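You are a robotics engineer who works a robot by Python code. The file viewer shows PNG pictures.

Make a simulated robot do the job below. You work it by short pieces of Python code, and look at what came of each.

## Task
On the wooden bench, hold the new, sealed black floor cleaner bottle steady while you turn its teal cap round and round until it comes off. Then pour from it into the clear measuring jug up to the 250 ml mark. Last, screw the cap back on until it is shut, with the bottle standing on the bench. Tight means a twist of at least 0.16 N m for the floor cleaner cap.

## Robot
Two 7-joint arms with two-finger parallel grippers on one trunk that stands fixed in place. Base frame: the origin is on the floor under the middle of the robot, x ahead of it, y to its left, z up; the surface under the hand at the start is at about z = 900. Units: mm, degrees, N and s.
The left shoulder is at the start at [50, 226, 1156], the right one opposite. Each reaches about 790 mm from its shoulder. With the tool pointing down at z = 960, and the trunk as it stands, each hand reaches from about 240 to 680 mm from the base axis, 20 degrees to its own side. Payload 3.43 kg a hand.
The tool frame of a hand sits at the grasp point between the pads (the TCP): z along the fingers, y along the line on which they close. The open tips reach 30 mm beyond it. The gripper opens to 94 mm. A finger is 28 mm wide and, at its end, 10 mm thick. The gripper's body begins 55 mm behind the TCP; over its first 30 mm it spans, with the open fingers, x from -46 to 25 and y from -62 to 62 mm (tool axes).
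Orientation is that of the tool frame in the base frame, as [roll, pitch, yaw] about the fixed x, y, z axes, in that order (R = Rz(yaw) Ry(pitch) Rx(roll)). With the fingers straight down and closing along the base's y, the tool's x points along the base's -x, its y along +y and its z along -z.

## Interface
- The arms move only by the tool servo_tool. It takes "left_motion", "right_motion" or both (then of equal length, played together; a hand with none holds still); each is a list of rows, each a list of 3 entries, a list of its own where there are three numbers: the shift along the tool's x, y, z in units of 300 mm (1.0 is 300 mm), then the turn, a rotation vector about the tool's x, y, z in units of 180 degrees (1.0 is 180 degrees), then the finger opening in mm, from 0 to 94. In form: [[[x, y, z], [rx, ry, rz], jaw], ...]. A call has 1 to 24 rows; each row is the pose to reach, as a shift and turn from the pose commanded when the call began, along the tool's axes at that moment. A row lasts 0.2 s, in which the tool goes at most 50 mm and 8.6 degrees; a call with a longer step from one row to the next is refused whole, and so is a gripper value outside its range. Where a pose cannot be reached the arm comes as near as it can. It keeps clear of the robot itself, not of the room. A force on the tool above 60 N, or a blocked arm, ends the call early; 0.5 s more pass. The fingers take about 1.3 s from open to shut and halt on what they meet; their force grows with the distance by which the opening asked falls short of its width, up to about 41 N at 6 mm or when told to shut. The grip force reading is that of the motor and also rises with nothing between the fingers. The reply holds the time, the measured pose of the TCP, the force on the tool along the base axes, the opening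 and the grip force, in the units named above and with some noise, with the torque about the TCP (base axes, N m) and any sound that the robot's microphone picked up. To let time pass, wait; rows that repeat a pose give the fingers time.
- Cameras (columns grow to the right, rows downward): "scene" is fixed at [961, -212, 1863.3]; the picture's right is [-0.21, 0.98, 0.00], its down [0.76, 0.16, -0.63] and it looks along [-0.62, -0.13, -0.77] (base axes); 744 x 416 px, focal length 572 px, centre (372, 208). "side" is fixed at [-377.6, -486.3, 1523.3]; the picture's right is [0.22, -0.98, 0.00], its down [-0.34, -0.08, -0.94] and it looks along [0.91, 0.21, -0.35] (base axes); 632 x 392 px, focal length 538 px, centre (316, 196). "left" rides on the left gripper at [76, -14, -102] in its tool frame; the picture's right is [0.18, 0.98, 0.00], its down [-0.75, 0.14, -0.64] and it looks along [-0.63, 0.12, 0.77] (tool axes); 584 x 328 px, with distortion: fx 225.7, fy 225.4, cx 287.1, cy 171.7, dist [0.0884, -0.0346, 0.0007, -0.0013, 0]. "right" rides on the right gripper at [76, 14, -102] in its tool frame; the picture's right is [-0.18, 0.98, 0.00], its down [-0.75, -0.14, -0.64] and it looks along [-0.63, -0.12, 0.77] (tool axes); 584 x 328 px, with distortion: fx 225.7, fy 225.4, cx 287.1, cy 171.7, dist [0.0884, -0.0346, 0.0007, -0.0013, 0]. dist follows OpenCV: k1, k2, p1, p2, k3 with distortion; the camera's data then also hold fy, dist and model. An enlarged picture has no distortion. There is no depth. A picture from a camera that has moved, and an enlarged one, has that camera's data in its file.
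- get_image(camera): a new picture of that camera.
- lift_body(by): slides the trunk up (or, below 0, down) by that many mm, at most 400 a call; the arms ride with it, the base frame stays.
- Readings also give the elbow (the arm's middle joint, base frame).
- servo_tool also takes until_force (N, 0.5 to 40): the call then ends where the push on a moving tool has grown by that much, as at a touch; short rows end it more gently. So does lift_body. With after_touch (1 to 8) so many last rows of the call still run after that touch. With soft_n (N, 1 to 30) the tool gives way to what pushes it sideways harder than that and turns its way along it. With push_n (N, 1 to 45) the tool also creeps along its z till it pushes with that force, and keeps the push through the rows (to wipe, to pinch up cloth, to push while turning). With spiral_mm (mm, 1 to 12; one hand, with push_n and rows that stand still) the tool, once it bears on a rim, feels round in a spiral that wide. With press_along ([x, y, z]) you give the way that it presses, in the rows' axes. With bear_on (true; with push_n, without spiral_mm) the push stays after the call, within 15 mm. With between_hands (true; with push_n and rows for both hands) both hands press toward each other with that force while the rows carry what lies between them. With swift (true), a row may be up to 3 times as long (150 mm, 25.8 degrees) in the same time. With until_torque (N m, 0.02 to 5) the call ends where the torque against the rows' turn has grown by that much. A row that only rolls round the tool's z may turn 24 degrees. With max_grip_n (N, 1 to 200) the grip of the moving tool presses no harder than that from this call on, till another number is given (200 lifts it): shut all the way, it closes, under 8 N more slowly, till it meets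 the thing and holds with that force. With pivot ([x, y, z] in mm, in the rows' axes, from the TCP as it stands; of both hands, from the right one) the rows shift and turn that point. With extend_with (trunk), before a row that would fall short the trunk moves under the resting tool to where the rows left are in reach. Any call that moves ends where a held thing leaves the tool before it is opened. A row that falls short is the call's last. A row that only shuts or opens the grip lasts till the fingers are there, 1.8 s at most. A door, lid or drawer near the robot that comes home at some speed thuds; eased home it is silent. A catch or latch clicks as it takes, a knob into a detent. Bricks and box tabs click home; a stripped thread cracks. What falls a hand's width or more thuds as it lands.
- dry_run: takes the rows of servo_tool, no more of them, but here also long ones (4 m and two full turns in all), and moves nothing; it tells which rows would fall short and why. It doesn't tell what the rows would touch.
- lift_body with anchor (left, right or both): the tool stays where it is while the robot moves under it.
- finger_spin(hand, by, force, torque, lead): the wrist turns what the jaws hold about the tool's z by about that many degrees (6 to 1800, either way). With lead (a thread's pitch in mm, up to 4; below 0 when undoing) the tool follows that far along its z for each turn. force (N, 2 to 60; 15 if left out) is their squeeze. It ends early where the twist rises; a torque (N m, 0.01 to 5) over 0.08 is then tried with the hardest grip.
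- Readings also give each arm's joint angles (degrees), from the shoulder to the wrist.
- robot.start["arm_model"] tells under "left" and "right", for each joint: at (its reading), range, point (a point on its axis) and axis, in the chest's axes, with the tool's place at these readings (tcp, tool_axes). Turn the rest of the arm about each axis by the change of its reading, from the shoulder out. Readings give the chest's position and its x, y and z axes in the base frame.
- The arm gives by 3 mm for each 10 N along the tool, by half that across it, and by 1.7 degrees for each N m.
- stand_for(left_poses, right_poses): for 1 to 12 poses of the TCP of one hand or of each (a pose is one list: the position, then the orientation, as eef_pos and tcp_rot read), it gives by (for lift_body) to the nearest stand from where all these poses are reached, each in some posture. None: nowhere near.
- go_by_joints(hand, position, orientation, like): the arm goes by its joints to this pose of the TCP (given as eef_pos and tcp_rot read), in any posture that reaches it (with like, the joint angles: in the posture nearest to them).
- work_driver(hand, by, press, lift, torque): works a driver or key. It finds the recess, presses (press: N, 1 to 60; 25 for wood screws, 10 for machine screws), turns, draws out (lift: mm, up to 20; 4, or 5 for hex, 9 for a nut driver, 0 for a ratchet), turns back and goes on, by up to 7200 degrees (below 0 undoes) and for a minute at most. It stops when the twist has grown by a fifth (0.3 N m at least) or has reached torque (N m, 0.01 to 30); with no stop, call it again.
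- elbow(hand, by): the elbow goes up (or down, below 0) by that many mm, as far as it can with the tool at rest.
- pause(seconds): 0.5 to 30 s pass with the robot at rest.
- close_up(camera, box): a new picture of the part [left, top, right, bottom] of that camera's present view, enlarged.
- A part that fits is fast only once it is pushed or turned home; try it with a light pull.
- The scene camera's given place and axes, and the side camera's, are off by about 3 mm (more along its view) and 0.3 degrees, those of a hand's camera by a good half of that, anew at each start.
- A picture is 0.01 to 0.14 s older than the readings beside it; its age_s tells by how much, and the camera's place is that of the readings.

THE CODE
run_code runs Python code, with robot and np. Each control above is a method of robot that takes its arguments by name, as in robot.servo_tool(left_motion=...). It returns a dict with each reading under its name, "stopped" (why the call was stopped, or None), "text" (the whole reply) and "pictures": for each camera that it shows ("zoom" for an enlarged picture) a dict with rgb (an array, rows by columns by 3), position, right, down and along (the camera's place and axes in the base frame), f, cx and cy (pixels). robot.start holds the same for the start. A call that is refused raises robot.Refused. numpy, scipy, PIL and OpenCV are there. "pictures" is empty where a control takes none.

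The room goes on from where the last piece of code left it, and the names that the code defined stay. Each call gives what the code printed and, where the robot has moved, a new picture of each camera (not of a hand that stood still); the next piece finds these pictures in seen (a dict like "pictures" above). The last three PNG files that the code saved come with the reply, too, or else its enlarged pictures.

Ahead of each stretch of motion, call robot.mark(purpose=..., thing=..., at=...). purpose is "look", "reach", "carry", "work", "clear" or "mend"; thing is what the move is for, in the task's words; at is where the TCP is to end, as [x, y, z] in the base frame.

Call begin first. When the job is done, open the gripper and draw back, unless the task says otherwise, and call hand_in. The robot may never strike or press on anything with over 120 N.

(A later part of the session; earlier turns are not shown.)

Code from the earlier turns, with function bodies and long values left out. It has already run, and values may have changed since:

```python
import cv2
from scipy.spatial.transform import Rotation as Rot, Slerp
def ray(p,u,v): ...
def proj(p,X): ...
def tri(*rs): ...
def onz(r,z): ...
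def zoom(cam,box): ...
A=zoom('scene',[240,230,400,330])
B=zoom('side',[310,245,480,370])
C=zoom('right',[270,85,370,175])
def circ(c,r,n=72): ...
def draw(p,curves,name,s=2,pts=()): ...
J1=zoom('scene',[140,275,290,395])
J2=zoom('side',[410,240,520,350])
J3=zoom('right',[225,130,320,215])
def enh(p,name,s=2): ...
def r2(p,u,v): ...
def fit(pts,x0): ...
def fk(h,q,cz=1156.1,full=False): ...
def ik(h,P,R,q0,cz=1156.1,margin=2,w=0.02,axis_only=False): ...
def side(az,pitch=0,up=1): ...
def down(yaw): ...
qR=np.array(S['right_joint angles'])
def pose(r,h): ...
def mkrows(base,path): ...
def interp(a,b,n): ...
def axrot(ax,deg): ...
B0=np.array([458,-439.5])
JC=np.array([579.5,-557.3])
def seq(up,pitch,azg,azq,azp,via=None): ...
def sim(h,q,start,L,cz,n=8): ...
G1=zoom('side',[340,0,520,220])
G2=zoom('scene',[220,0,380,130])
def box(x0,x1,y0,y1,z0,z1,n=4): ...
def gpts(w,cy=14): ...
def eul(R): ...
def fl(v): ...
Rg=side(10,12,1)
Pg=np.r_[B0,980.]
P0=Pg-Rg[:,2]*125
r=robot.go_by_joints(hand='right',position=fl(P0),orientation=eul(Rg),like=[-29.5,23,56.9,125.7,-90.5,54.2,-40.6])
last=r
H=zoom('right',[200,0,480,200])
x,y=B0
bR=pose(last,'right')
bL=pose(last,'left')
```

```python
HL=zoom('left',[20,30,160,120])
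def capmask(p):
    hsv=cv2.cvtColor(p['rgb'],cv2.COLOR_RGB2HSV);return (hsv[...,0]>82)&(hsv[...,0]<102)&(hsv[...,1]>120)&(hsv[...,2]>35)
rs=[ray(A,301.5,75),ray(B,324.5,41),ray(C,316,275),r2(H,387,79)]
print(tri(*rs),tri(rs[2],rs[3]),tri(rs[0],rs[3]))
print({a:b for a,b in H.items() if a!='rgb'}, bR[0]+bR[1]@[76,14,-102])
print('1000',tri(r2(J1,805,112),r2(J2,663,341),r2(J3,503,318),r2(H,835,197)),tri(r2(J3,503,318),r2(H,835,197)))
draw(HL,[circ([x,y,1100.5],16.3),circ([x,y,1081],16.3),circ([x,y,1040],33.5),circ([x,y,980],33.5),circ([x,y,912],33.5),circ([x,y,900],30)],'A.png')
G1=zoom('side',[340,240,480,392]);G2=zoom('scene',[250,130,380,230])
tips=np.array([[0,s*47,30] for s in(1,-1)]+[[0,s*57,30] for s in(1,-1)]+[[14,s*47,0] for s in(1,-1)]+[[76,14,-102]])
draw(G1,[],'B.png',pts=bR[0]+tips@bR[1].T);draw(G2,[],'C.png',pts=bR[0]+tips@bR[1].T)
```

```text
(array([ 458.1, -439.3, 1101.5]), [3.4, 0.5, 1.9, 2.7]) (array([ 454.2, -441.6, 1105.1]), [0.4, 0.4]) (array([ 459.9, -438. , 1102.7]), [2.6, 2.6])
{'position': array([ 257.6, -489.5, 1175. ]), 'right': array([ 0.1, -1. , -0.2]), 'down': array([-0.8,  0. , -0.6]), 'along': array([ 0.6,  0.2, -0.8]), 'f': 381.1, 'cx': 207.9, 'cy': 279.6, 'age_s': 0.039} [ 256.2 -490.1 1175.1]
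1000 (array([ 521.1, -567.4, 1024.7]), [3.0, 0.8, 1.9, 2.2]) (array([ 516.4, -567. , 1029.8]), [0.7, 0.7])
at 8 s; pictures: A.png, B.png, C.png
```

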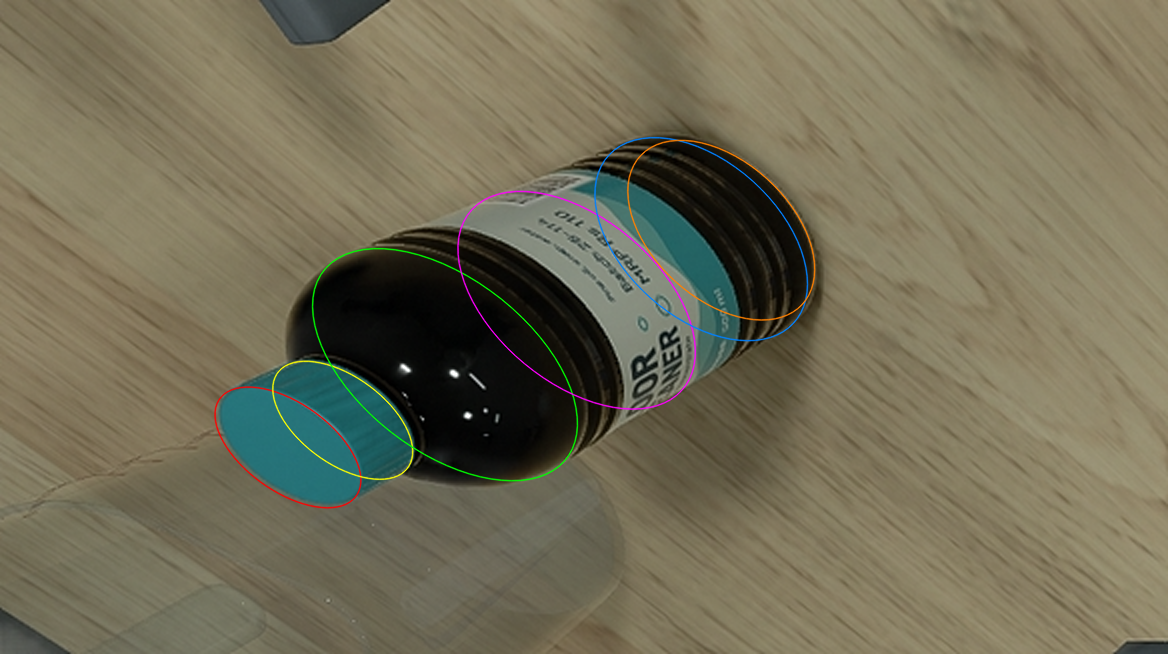

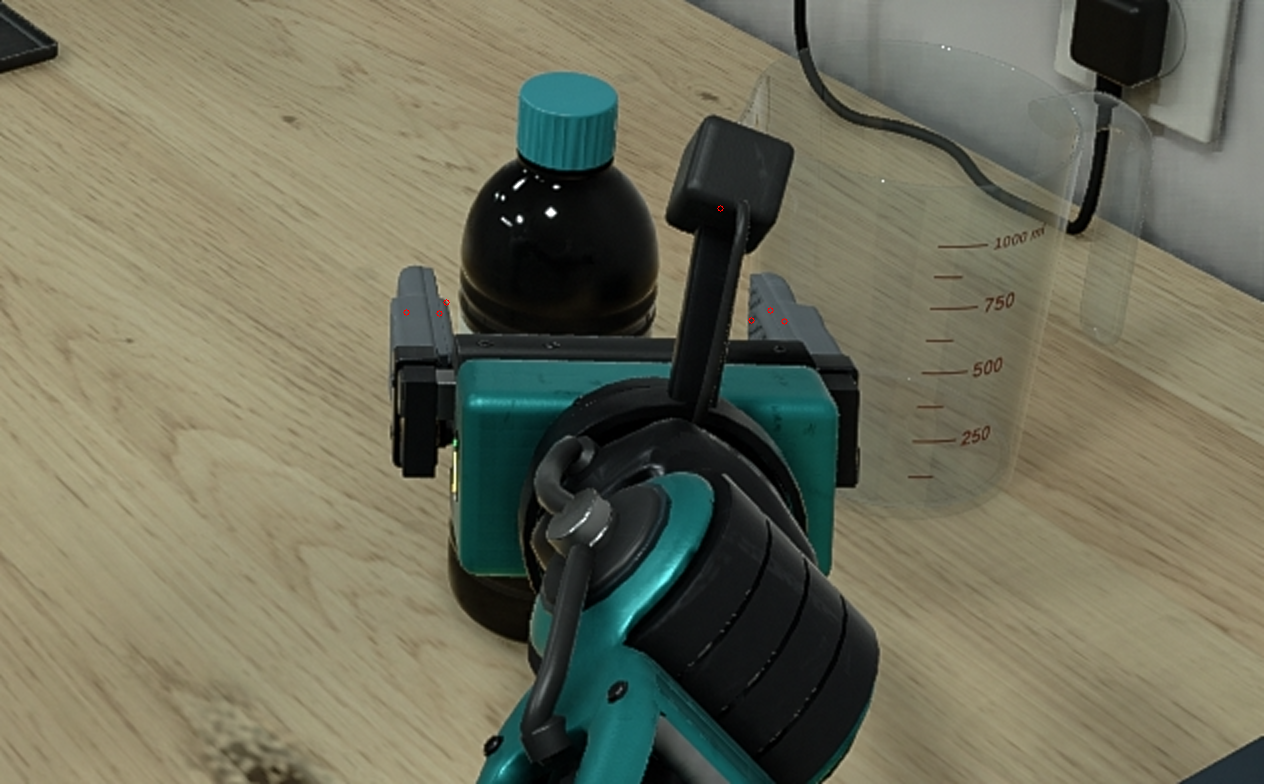

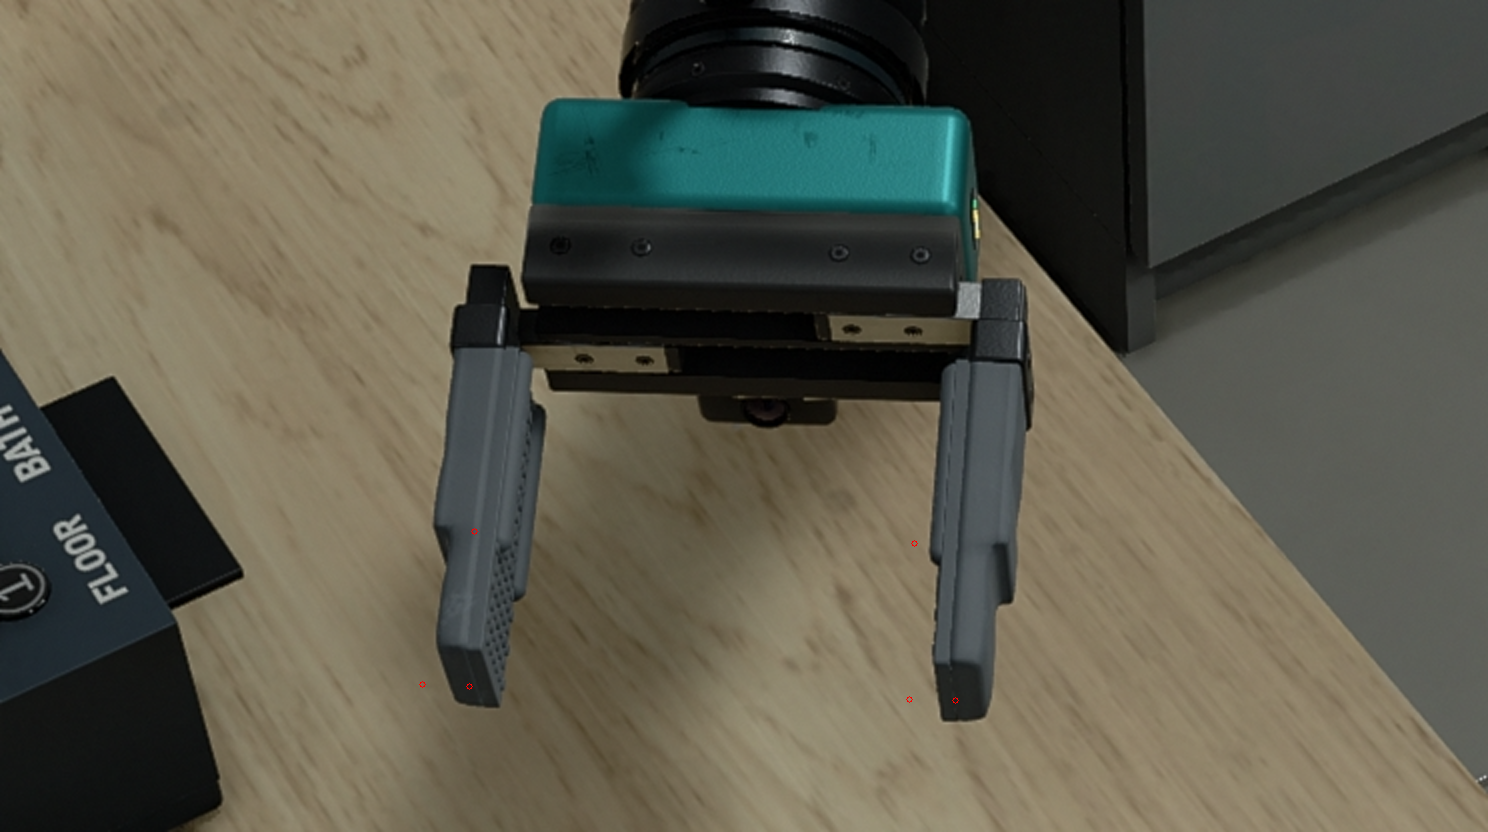

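```python
def brief(r,hs=('left','right')):
    print('t',r['clock'],'stopped',r['stopped'],{k:v for k,v in r.items() if not k.startswith(('left_','right_','chest','trunk')) and k not in('text','pictures','clock','stopped')})
    for h in hs: print(' ',h,r[h+'_eef_pos'],r[h+'_tcp_rot'],'F',r[h+'_contact_force'],'T',r[h+'_torque'],'w',r[h+'_grip_width'],r[h+'_gripper_force'],'q',r[h+'_joint angles'],'el',r[h+'_elbow'])
def ease(n):
    t=np.linspace(0,1,n+1)[1:];return t*t*(3-2*t)
def line(a,b,n,j0,j1=None):
    j1=j0 if j1 is None else j1
    s=Slerp([0,1],Rot.from_matrix([a[1],b[1]]))
    return [(a[0]+(np.array(b[0])-a[0])*t,s(min(t,1)).as_matrix(),j0+(j1-j0)*t) for t in ease(n)]
def bez(ctrl,Ra,Rb,n,j0,j1=None):
    j1=j0 if j1 is None else j1
    s=Slerp([0,1],Rot.from_matrix([Ra,Rb]));out=[]
    for t in ease(n):
        c=np.array(ctrl,float)
        while len(c)>1: c=c[:-1]*(1-t)+c[1:]*t
        out.append((c[0],s(min(t,1)).as_matrix(),j0+(j1-j0)*t))
    return out
B0=np.array([457.5,-440.3]);Pg=np.r_[B0,980.]
robot.mark(purpose='reach',thing='floor cleaner bottle',at=fl(Pg))
path=bez([bR[0],Pg-Rg[:,2]*70,Pg],bR[1],Rg,9,94)
last=robot.servo_tool(right_motion=mkrows(bR,path));brief(last,['right'])
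H=zoom('right',[140,0,460,220]);x,y=B0
draw(H,[circ([x,y,1040],33.5),circ([x,y,1020],33.5),circ([x,y,980],33.5),circ([x,y,950],33.5)],'A.png')
```

```text
t 9.8 stopped None {"right joints allow a turn about the tool's z of": [360.0, -120.0]}
  right [459.0, -439.3, 980.0] [-180.0, -77.8, 9.6] F [-0.1, 0.0, -0.7] T [0.01, 0.02, -0.02] w 94.0 0.1 q [-24.5, 46.1, 18.1, 105.0, -86.9, 15.5, -45.6] el [-17.4, -451.2, 1039.5]
at 10 s; pictures: scene, right, side, A.png
```

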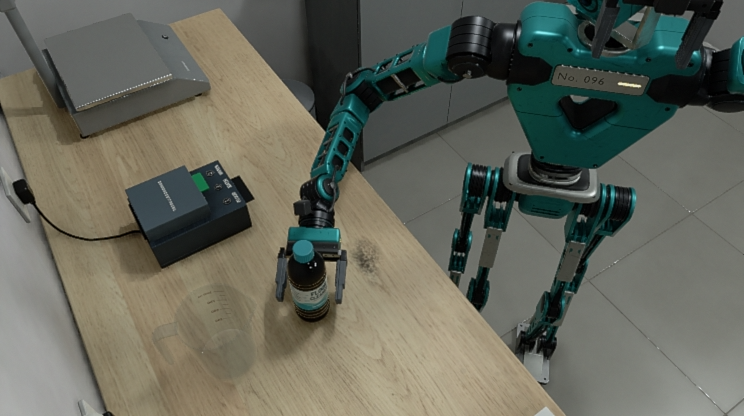

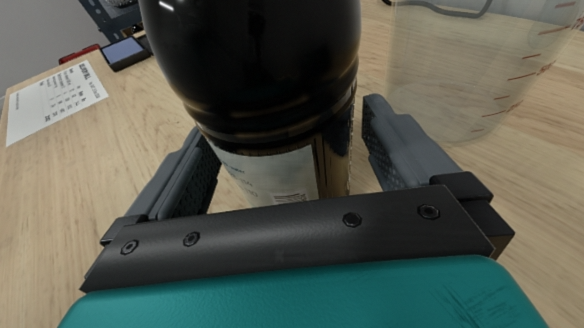

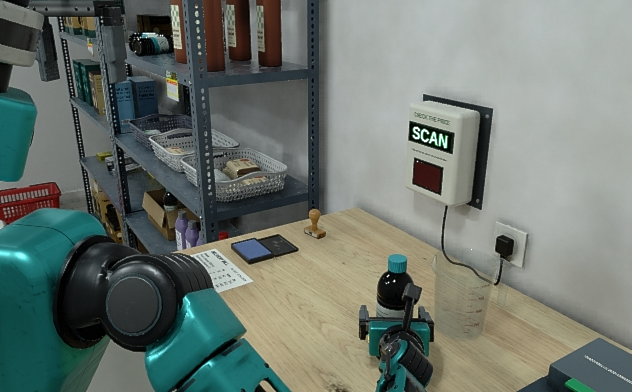

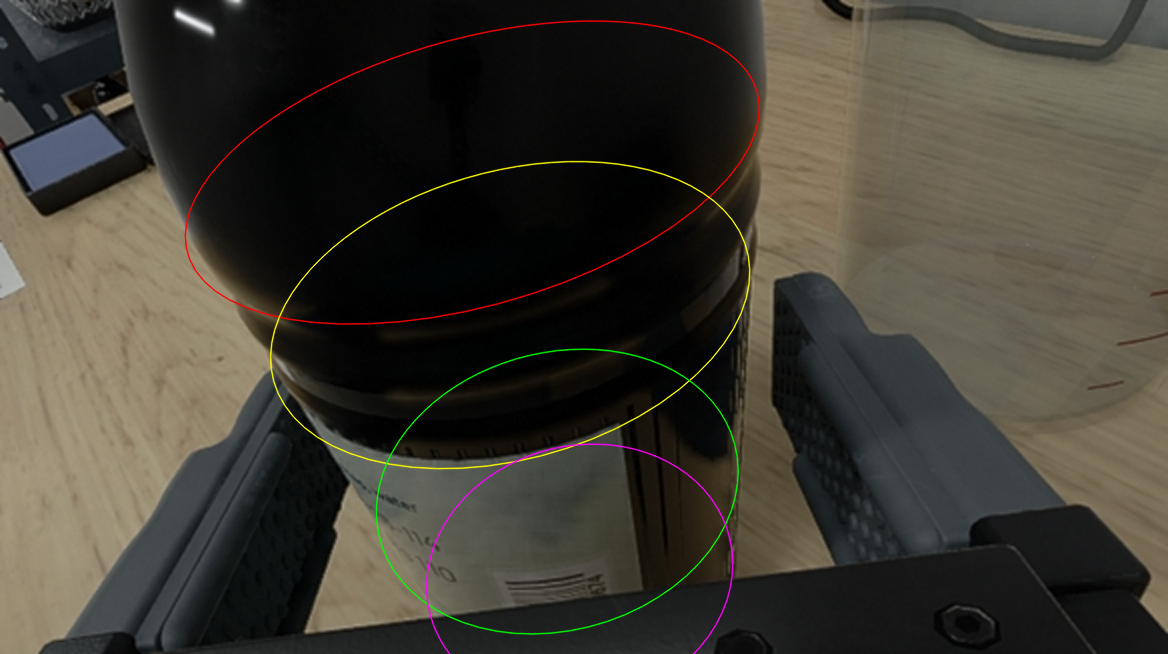

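```python
Z=[0,0,0]
last=robot.servo_tool(right_motion=[[Z,Z,0]],max_grip_n=32);brief(last,['right'])
```

```text
t 11.2 stopped None {"right joints allow a turn about the tool's z of": [360.0, -120.0]}
  right [458.9, -439.8, 980.0] [179.8, -77.9, 9.9] F [-0.2, 0.2, 0.5] T [-0.02, 0.0, -0.02] w 70.2 32.6 q [-24.5, 46.1, 18.2, 104.9, -86.9, 15.5, -45.6] el [-17.4, -451.2, 1039.5]
at 11 s; pictures: scene, right, side
```

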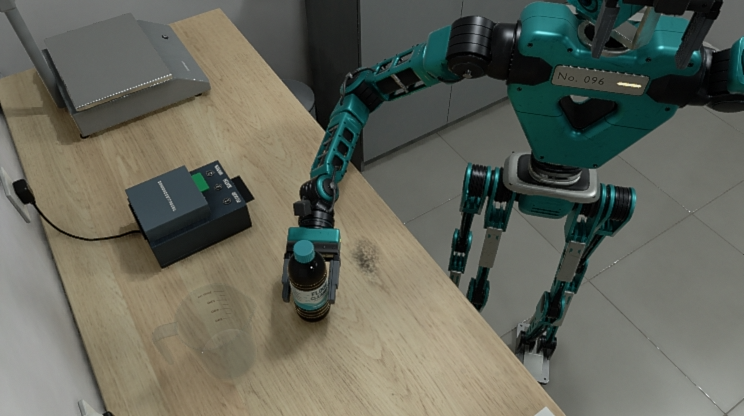

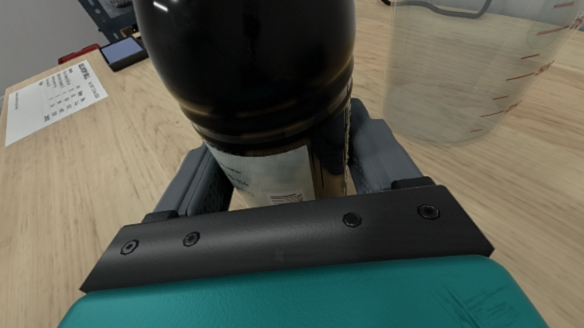

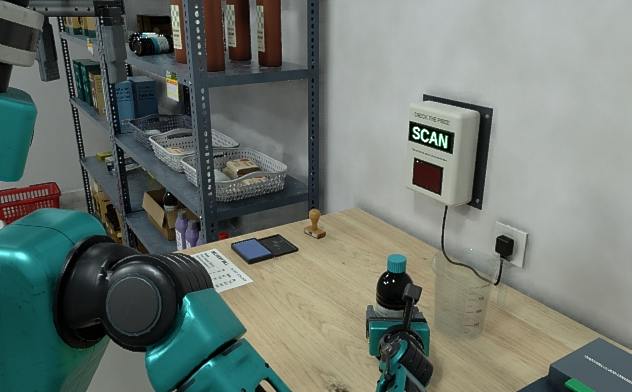

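```python
bR=pose(last,'right');bL=pose(last,'left');grasp=bR
Q=np.array([478,-141.])
Rq=axrot([0,0,1],15)@grasp[1];Pq=np.r_[Q,grasp[0][2]]
n=14
pr=bez([bR[0],bR[0]+[0,0,40],Pq+[0,0,35],Pq+[0,0,5]],bR[1],Rq,n,0)
pl=bez([bL[0],[440,-115,1290],np.r_[Q,1170]],bL[1],down(180),n,94,52)
d=robot.dry_run(left_motion=mkrows(bL,pl),right_motion=mkrows(bR,pr));print(d['text'])
if d['text'].startswith('every'):
    robot.mark(purpose='carry',thing='floor cleaner bottle',at=fl(Pq))
    last=robot.servo_tool(left_motion=mkrows(bL,pl),right_motion=mkrows(bR,pr));brief(last)
```

```text
every row is in reach
t 14.8 stopped None {"left joints allow a turn about the tool's z of": [50.0, -90.0], "right joints allow a turn about the tool's z of": [40.0, -180.0]}
  left [477.4, -139.2, 1170.2] [179.9, -0.2, 179.8] F [-0.5, -0.1, 0.6] T [0.04, -0.02, 0.02] w 51.2 0.0 q [113.6, -21.2, -107.1, 38.9, -56.3, 92.2, -122.8] el [307.3, 98.8, 1340.8]
  right [476.4, -141.0, 985.1] [-179.0, -78.1, 24.0] F [0.0, 0.6, -5.0] T [-0.01, 0.0, 0.0] w 70.0 32.5 q [-6.5, 13.7, -9.9, 120.3, -151.8, 33.9, -14.1] el [34.9, -293.1, 940.5]
at 15 s; pictures: scene, right, left, side
```

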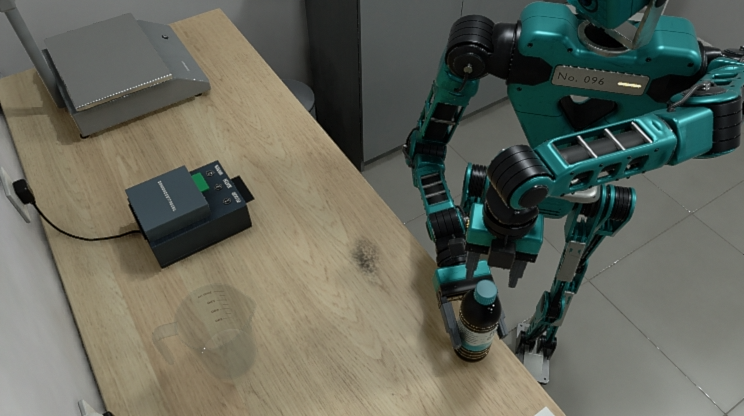

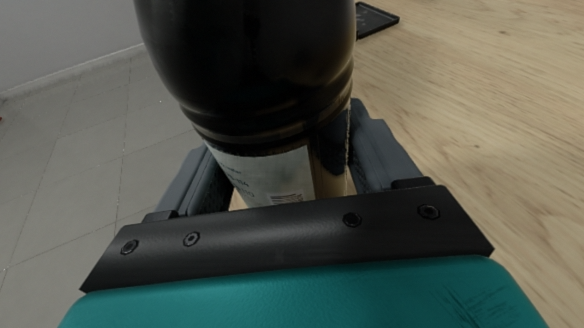

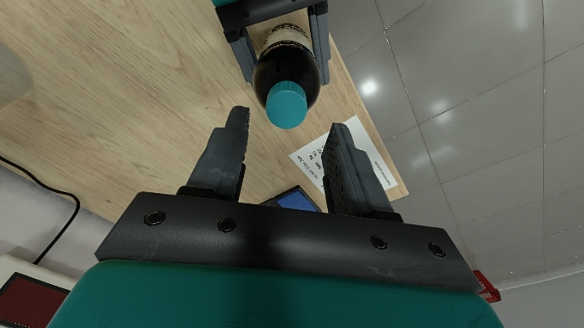

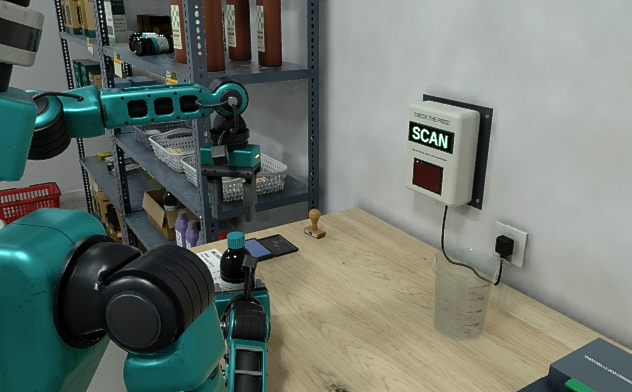

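```python
bR=pose(last,'right')
last=robot.servo_tool(right_motion=mkrows(bR,[(bR[0]+[0,0,-d],bR[1],0) for d in (2,3.5,4.5,5.3,6,6.6,7.2)]),until_force=5.5);brief(last)
bL=pose(last,'left');bR=pose(last,'right')
HL=zoom('left',[200,40,380,170]);G1=zoom('side',[185,185,290,275]);G2=zoom('scene',[420,250,550,370])
```

```text
t 16.3 stopped None {"right joints allow a turn about the tool's z of": [50.0, -180.0]}
  left [477.1, -139.3, 1170.2] [179.9, -0.2, 179.8] F [0.1, 0.3, 0.7] T [0.0, -0.01, -0.06] w 51.2 0.0 q [113.6, -21.2, -107.1, 38.9, -56.3, 92.2, -122.8] el [307.3, 98.8, 1340.8]
  right [476.6, -140.7, 980.4] [-179.4, -77.9, 24.3] F [-0.6, 0.6, 0.0] T [-0.06, 0.08, 0.0] w 70.6 31.7 q [-6.7, 13.9, -10.2, 119.4, -151.5, 32.7, -14.6] el [35.4, -293.7, 938.1]
at 16 s; pictures: scene, right, side, 118_zoom.png, 119_zoom.png, 120_zoom.png
```

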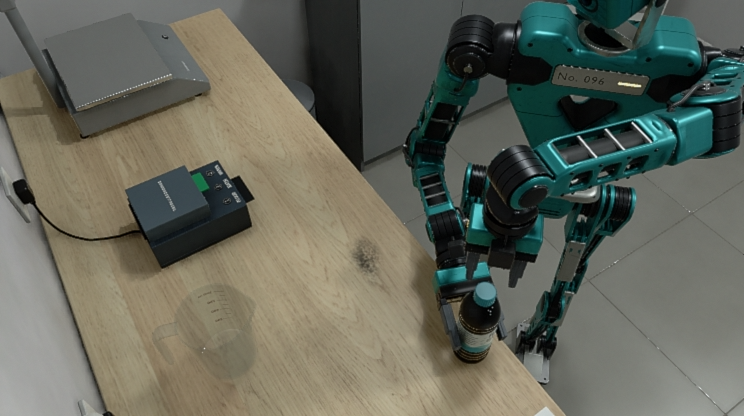

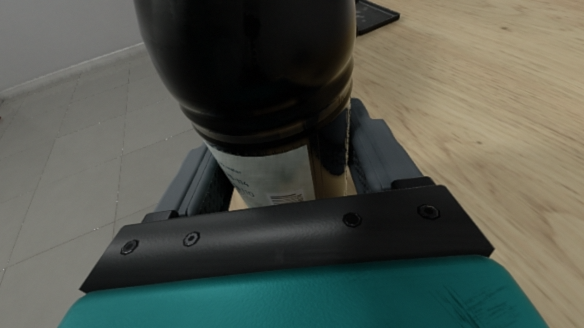

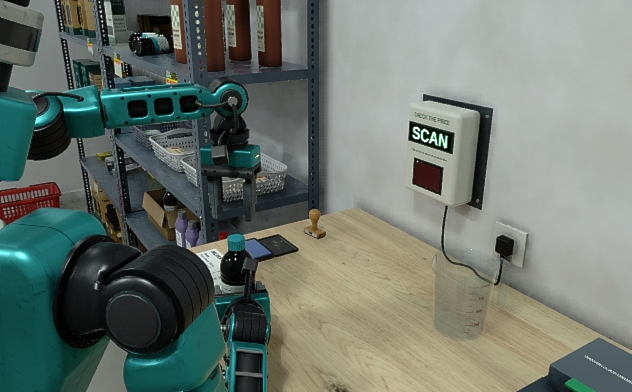

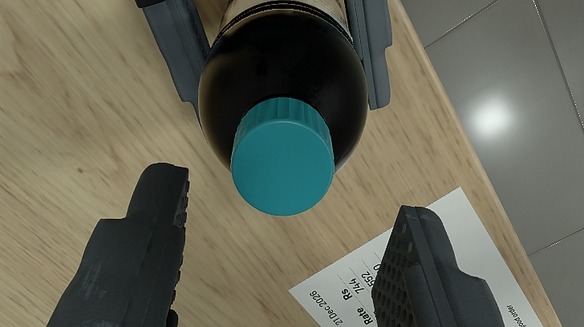

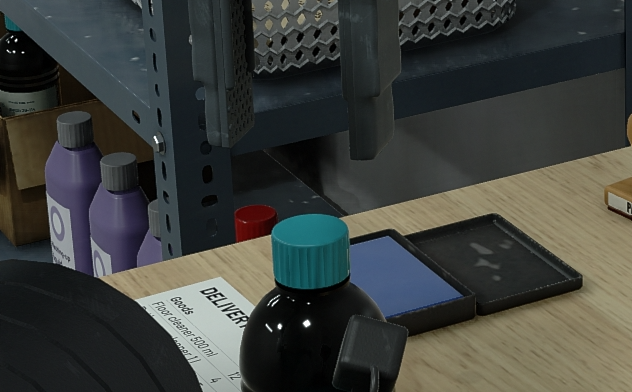

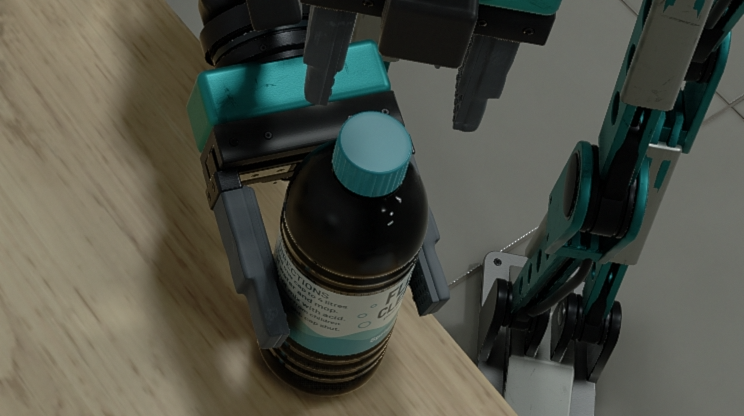

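```python
rs=[ray(HL,283,167.5),ray(G1,310,230),ray(G2,376,141)]
print(tri(*rs),[onz(r,1101) for r in rs])
def tipcurves(b,w):
    out=[]
    for s in (1,-1):
        out.append(b[0]+np.array([[7,s*w/2,30],[7,s*(w/2+10),30],[-7,s*(w/2+10),30],[-7,s*w/2,30],[7,s*w/2,30],[14,s*w/2,0],[-14,s*w/2,0],[-7,s*w/2,30]])@b[1].T)
    return out
c=np.array([475.5,-141.3])
for p,nm in ((HL,'A.png'),(G1,'B.png'),(G2,'C.png')):
    draw(p,[circ([*c,1101],16.3),circ([*c,1081.5],16.3)]+tipcurves(bL,51.2),nm)
for yaw in (270,300,340):
    print(yaw,robot.dry_run(left_motion=mkrows(bL,[([*c,1112],down(y),50) for y in (180,230,yaw)]))['text'])
```

```text
(array([ 476. , -139.3, 1100.5]), [1.3, 0.9, 2.1]) [array([ 476.1, -140.6, 1101. ]), array([ 474.1, -140.8, 1101. ]), array([ 475.6, -137.2, 1101. ])]
270 every row is in reach
300 every row is in reach
340 every row is in reach
at 16 s; pictures: scene, side, A.png, B.png, C.png
```

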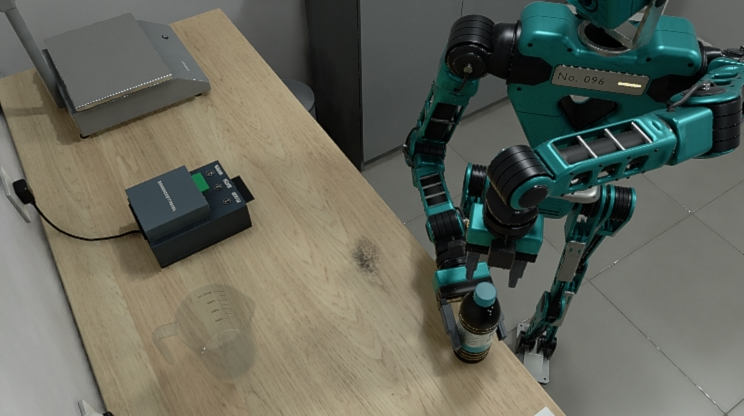

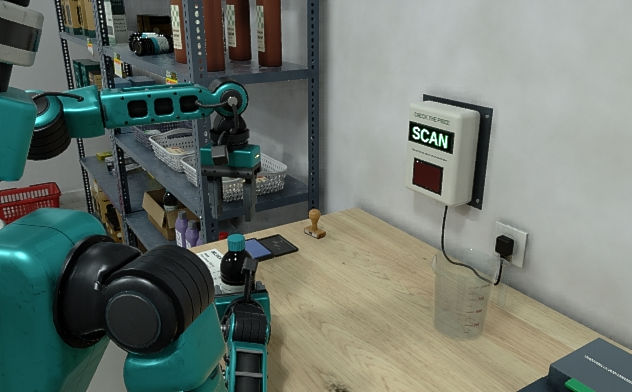

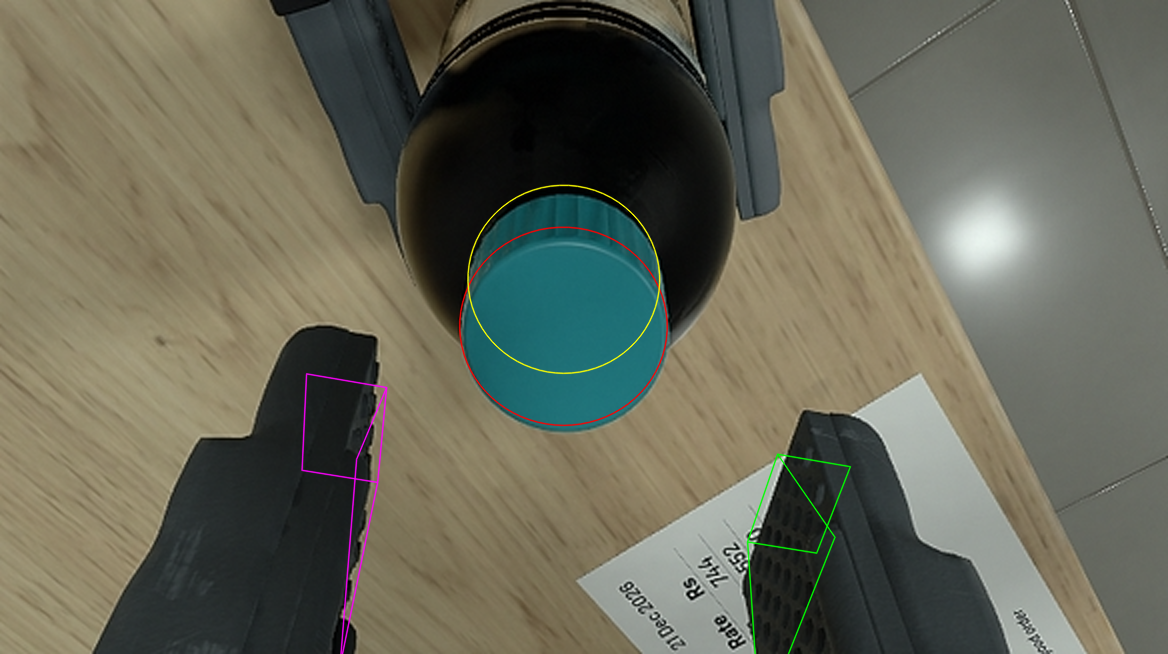

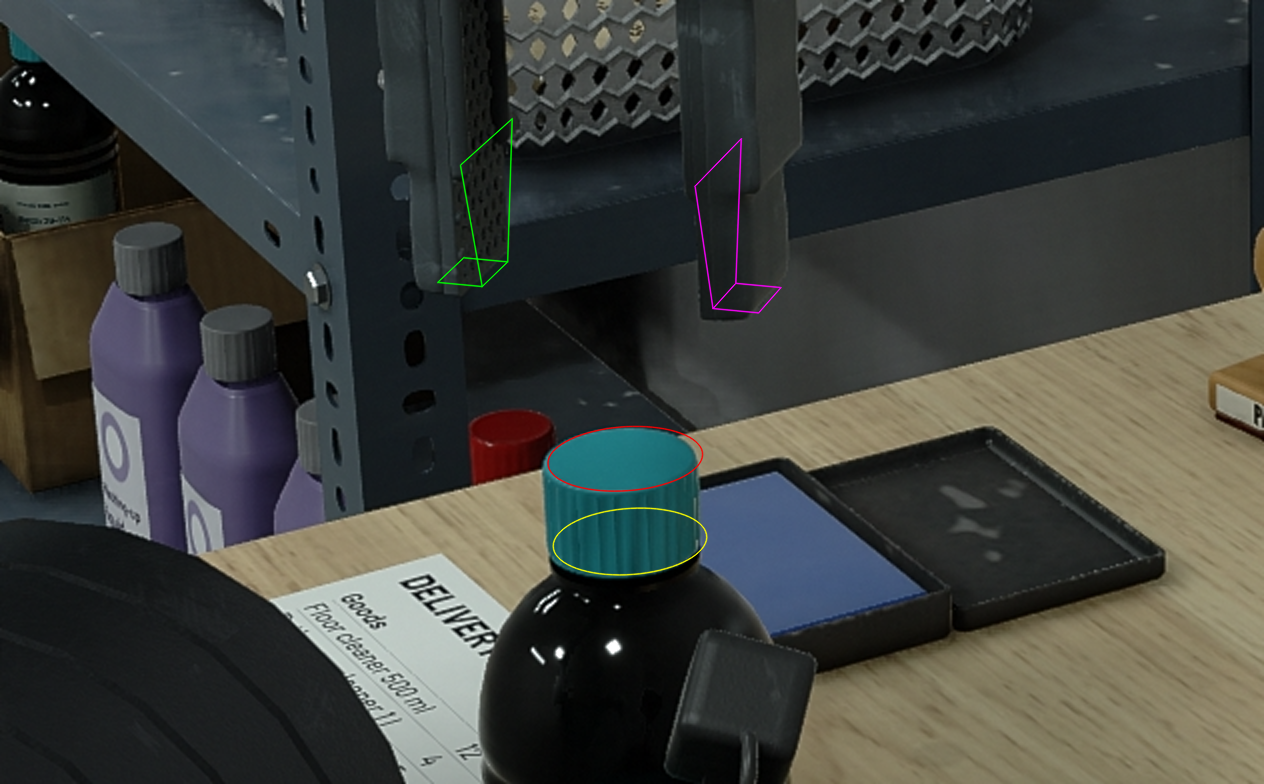

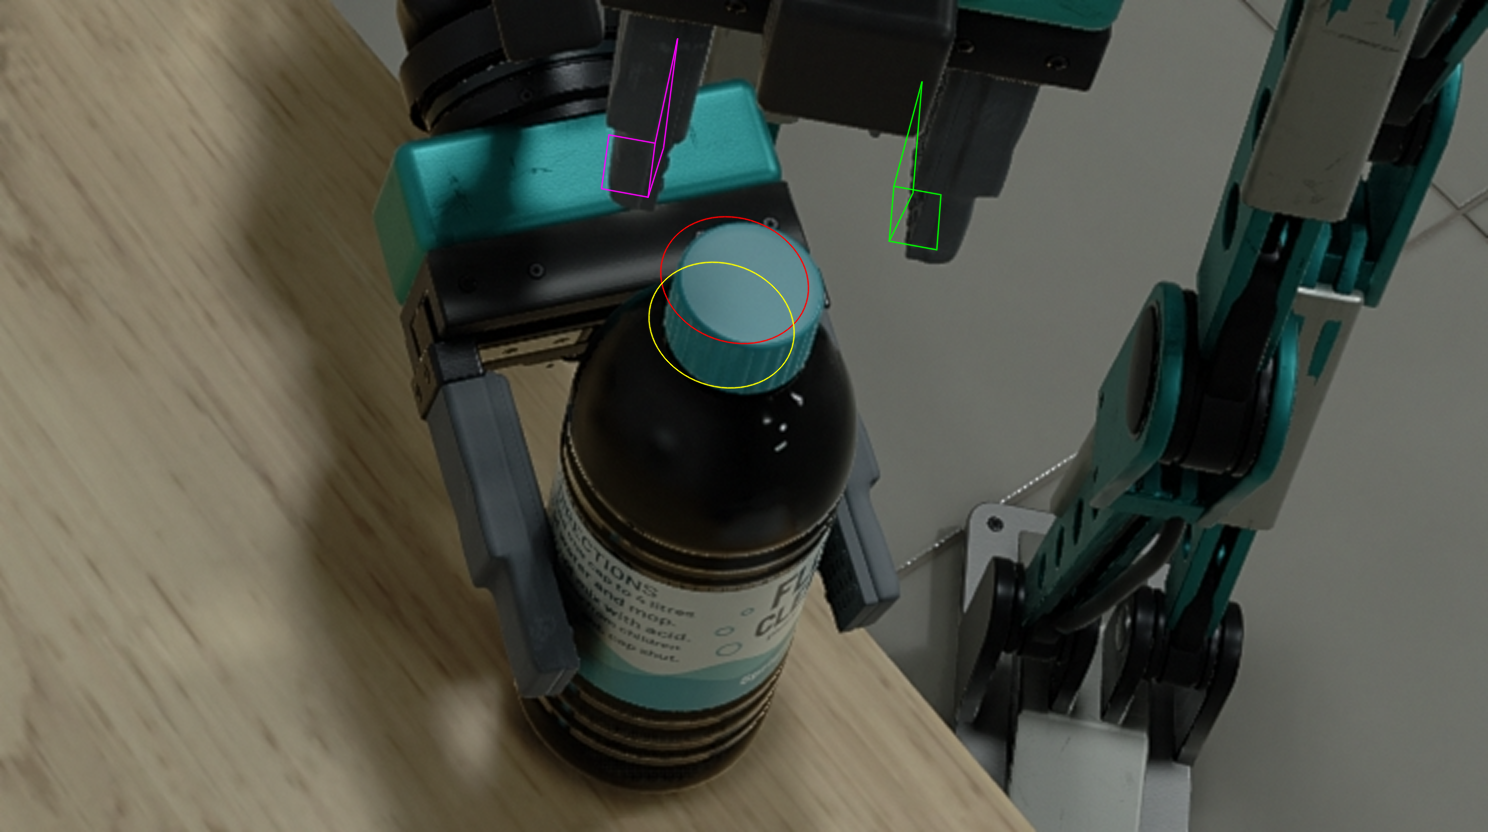

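```python
CAP=np.array([476,-141.,1113.5])
robot.mark(purpose='reach',thing='teal cap',at=fl(CAP))
last=robot.servo_tool(left_motion=mkrows(bL,line(bL,(CAP,down(180)),6,51,44)));brief(last)
bL=pose(last,'left')
HL=zoom('left',[200,70,380,200]);G1=zoom('side',[185,200,290,290]);G2=zoom('scene',[420,240,550,340])
```

```text
t 18.0 stopped None {"left joints allow a turn about the tool's z of": [50.0, -130.0]}
  left [476.9, -143.1, 1113.6] [179.8, 0.3, 179.9] F [0.0, 0.5, 1.1] T [0.0, 0.01, 0.0] w 45.4 0.1 q [108.9, -19.9, -109.6, 45.1, -59.3, 85.3, -119.5] el [316.6, 100.3, 1318.6]
  right [476.7, -140.5, 980.3] [-180.0, -78.0, 24.9] F [0.8, 1.7, 3.4] T [-0.15, 0.0, 0.04] w 70.6 32.5 q [-6.6, 13.9, -10.2, 119.3, -151.5, 32.7, -14.7] el [35.4, -293.7, 938.1]
at 18 s; pictures: scene, left, side, 127_zoom.png, 128_zoom.png, 129_zoom.png
```

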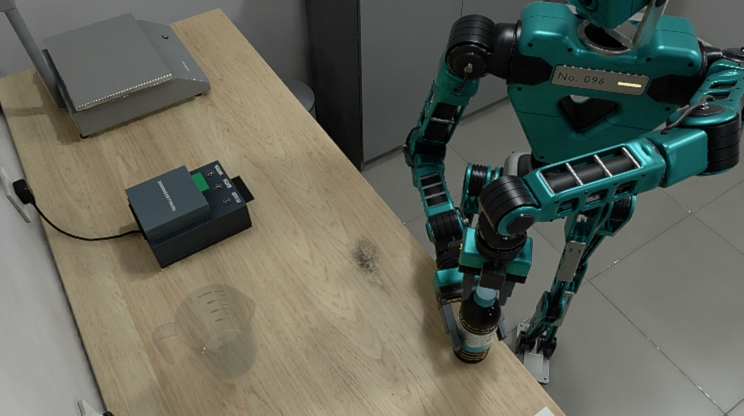

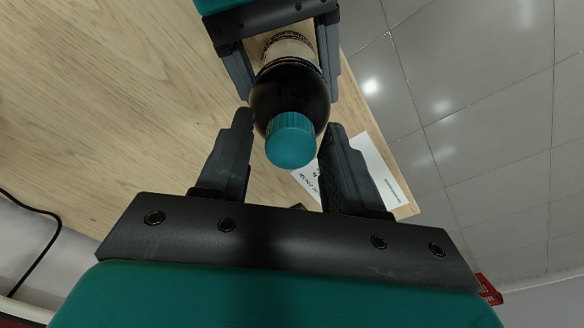

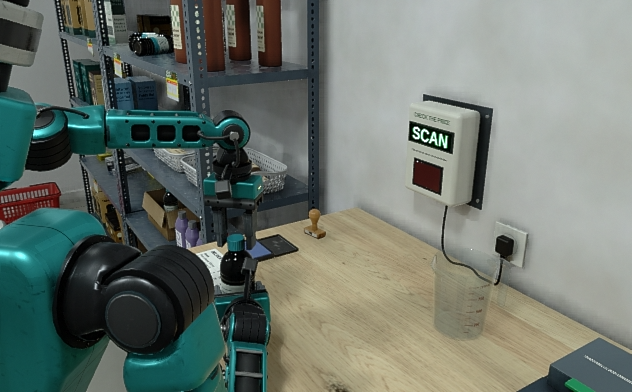

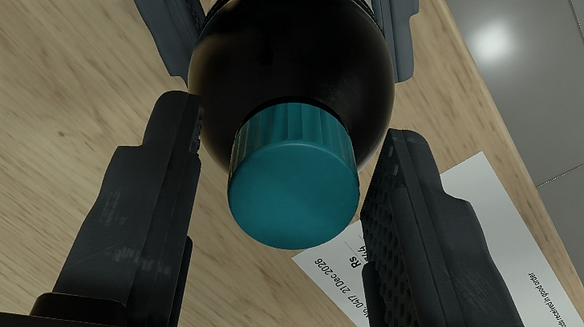

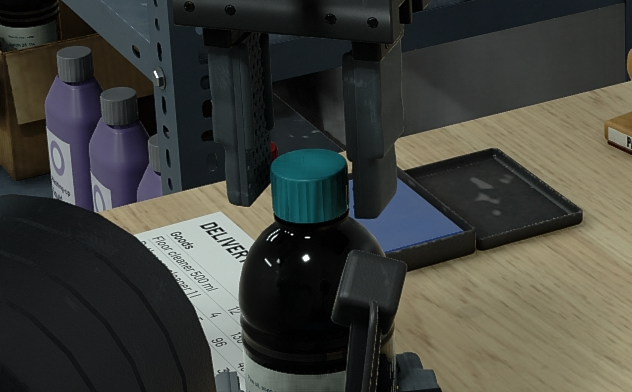

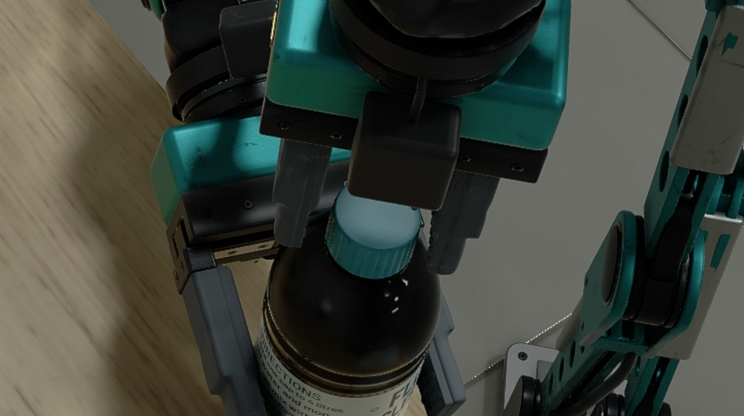

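```python
robot.mark(purpose='work',thing='teal cap',at=fl(CAP))
last=robot.servo_tool(left_motion=mkrows(bL,[(CAP+[0,-0.2,0],down(180),40)]*2));brief(last,['left'])
last=robot.finger_spin(hand='left',by=-1080,force=35,lead=-3);print(last['text'])
HL=zoom('left',[200,70,380,200]);G1=zoom('side',[185,200,290,290]);G2=zoom('scene',[420,240,550,340])
```

```text
t 18.5 stopped None {"left joints allow a turn about the tool's z of": [50.0, -140.0]}
  left [476.3, -138.9, 1114.4] [-179.8, -0.2, -179.6] F [0.3, 0.0, 0.2] T [0.02, 0.01, 0.01] w 40.6 0.1 q [108.9, -19.0, -109.4, 46.3, -59.1, 84.9, -118.9] el [318.6, 109.1, 1318.3]
clock: 51.4
left_eef_pos: [477.1, -139.0, 1122.5]
left_tcp_rot: [180.0, -0.3, -48.5]
left_contact_force: [0.3, -0.7, -0.4]
left_torque: [0.0, 0.02, 0.02]
left_grip_width: 31.3
left_gripper_force: 32.3
left_joint angles: [107.4, -18.6, -104.4, 45.2, -64.2, 87.8, 12.7]
left_elbow: [317.6, 108.3, 1313.4]
right_eef_pos: [475.8, -140.4, 979.9]
right_tcp_rot: [-180.0, -78.1, 24.9]
right_contact_force: [0.4, -0.5, 2.6]
right_torque: [-0.1, -0.02, 0.0]
right_grip_width: 70.6
right_gripper_force: 32.3
right_joint angles: [-6.8, 13.9, -10.2, 119.4, -151.5, 32.5, -14.8]
right_elbow: [35.4, -293.7, 938.1]
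trunk travel left (down, up): [-262.0, 5.0]
chest position: [-0.1, 1.1, 1233.9]
chest axes: [[1.0, 0.0, 0.0002], [0.0, 1.0, -0.0001], [-0.0002, 0.0001, 1.0]]
fingers rolled: -491.0
strokes: 7
stopped: it has come off its thread and is still held
at 51 s; pictures: scene, left, side, 133_zoom.png, 134_zoom.png, 135_zoom.png
```

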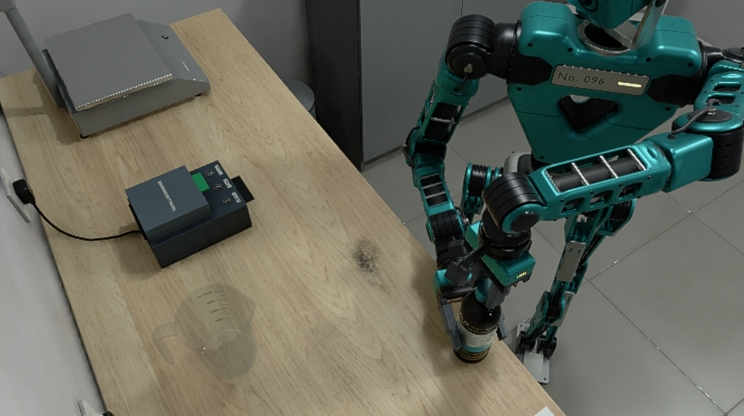

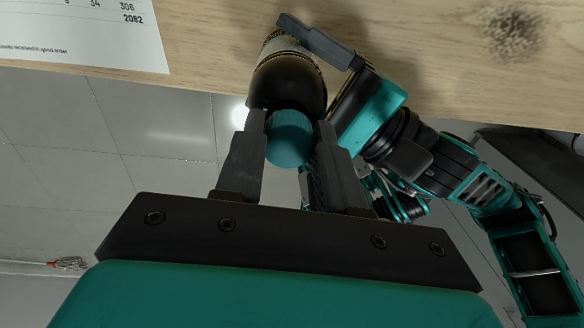

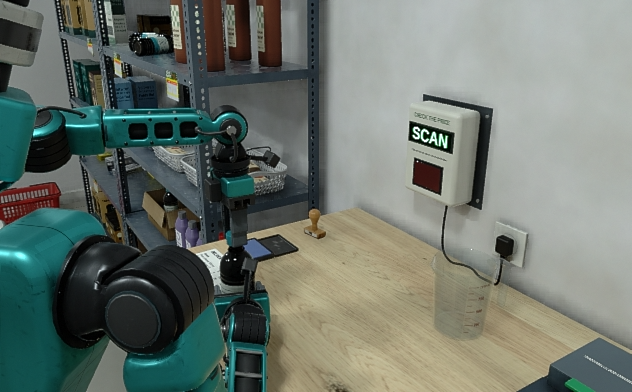

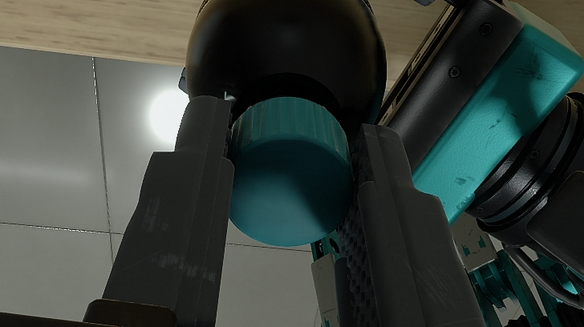

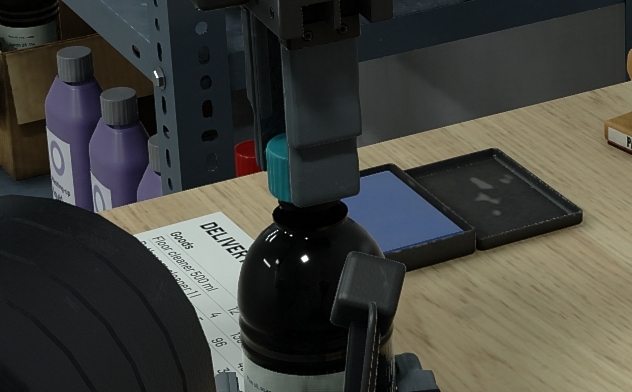

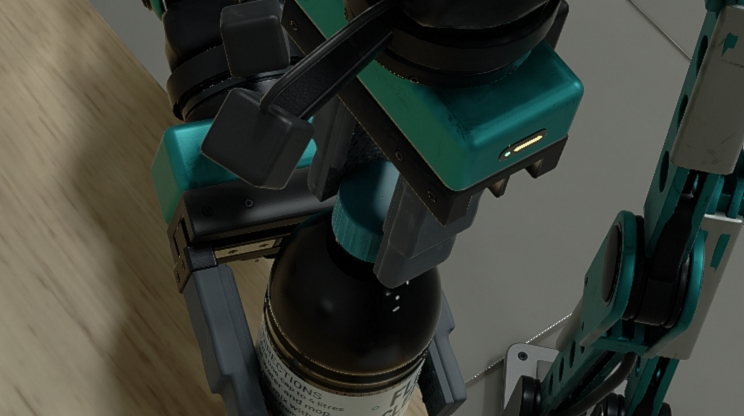

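```python
offL=pose(last,'left');holdR=pose(last,'right');REF0=(HL,G1,G2)
robot.mark(purpose='carry',thing='teal cap',at=fl(offL[0]+[0,0,55]))
last=robot.servo_tool(left_motion=mkrows(offL,line(offL,(offL[0]+[0,0,55],offL[1]),7,0)));brief(last)
HL=zoom('left',[220,40,360,180]);G1=zoom('side',[185,190,290,280]);G2=zoom('scene',[420,240,550,340]);REF1=(HL,G1,G2);upL=pose(last,'left')
```

```text
t 53.2 stopped None {"left joints allow a turn about the tool's z of": [180.0, -160.0]}
  left [476.5, -141.1, 1178.0] [180.0, -0.3, -48.5] F [0.0, -0.2, 0.2] T [-0.01, -0.05, 0.0] w 31.2 40.6 q [112.0, -20.8, -101.3, 38.2, -62.3, 94.5, 9.6] el [308.1, 102.5, 1336.9]
  right [475.8, -140.4, 979.9] [-180.0, -78.1, 24.9] F [-0.1, -0.5, 2.5] T [-0.1, -0.08, 0.01] w 70.6 32.2 q [-6.8, 13.9, -10.2, 119.4, -151.5, 32.5, -14.8] el [35.4, -293.7, 938.1]
at 53 s; pictures: scene, left, side, 138_zoom.png, 139_zoom.png, 140_zoom.png
```

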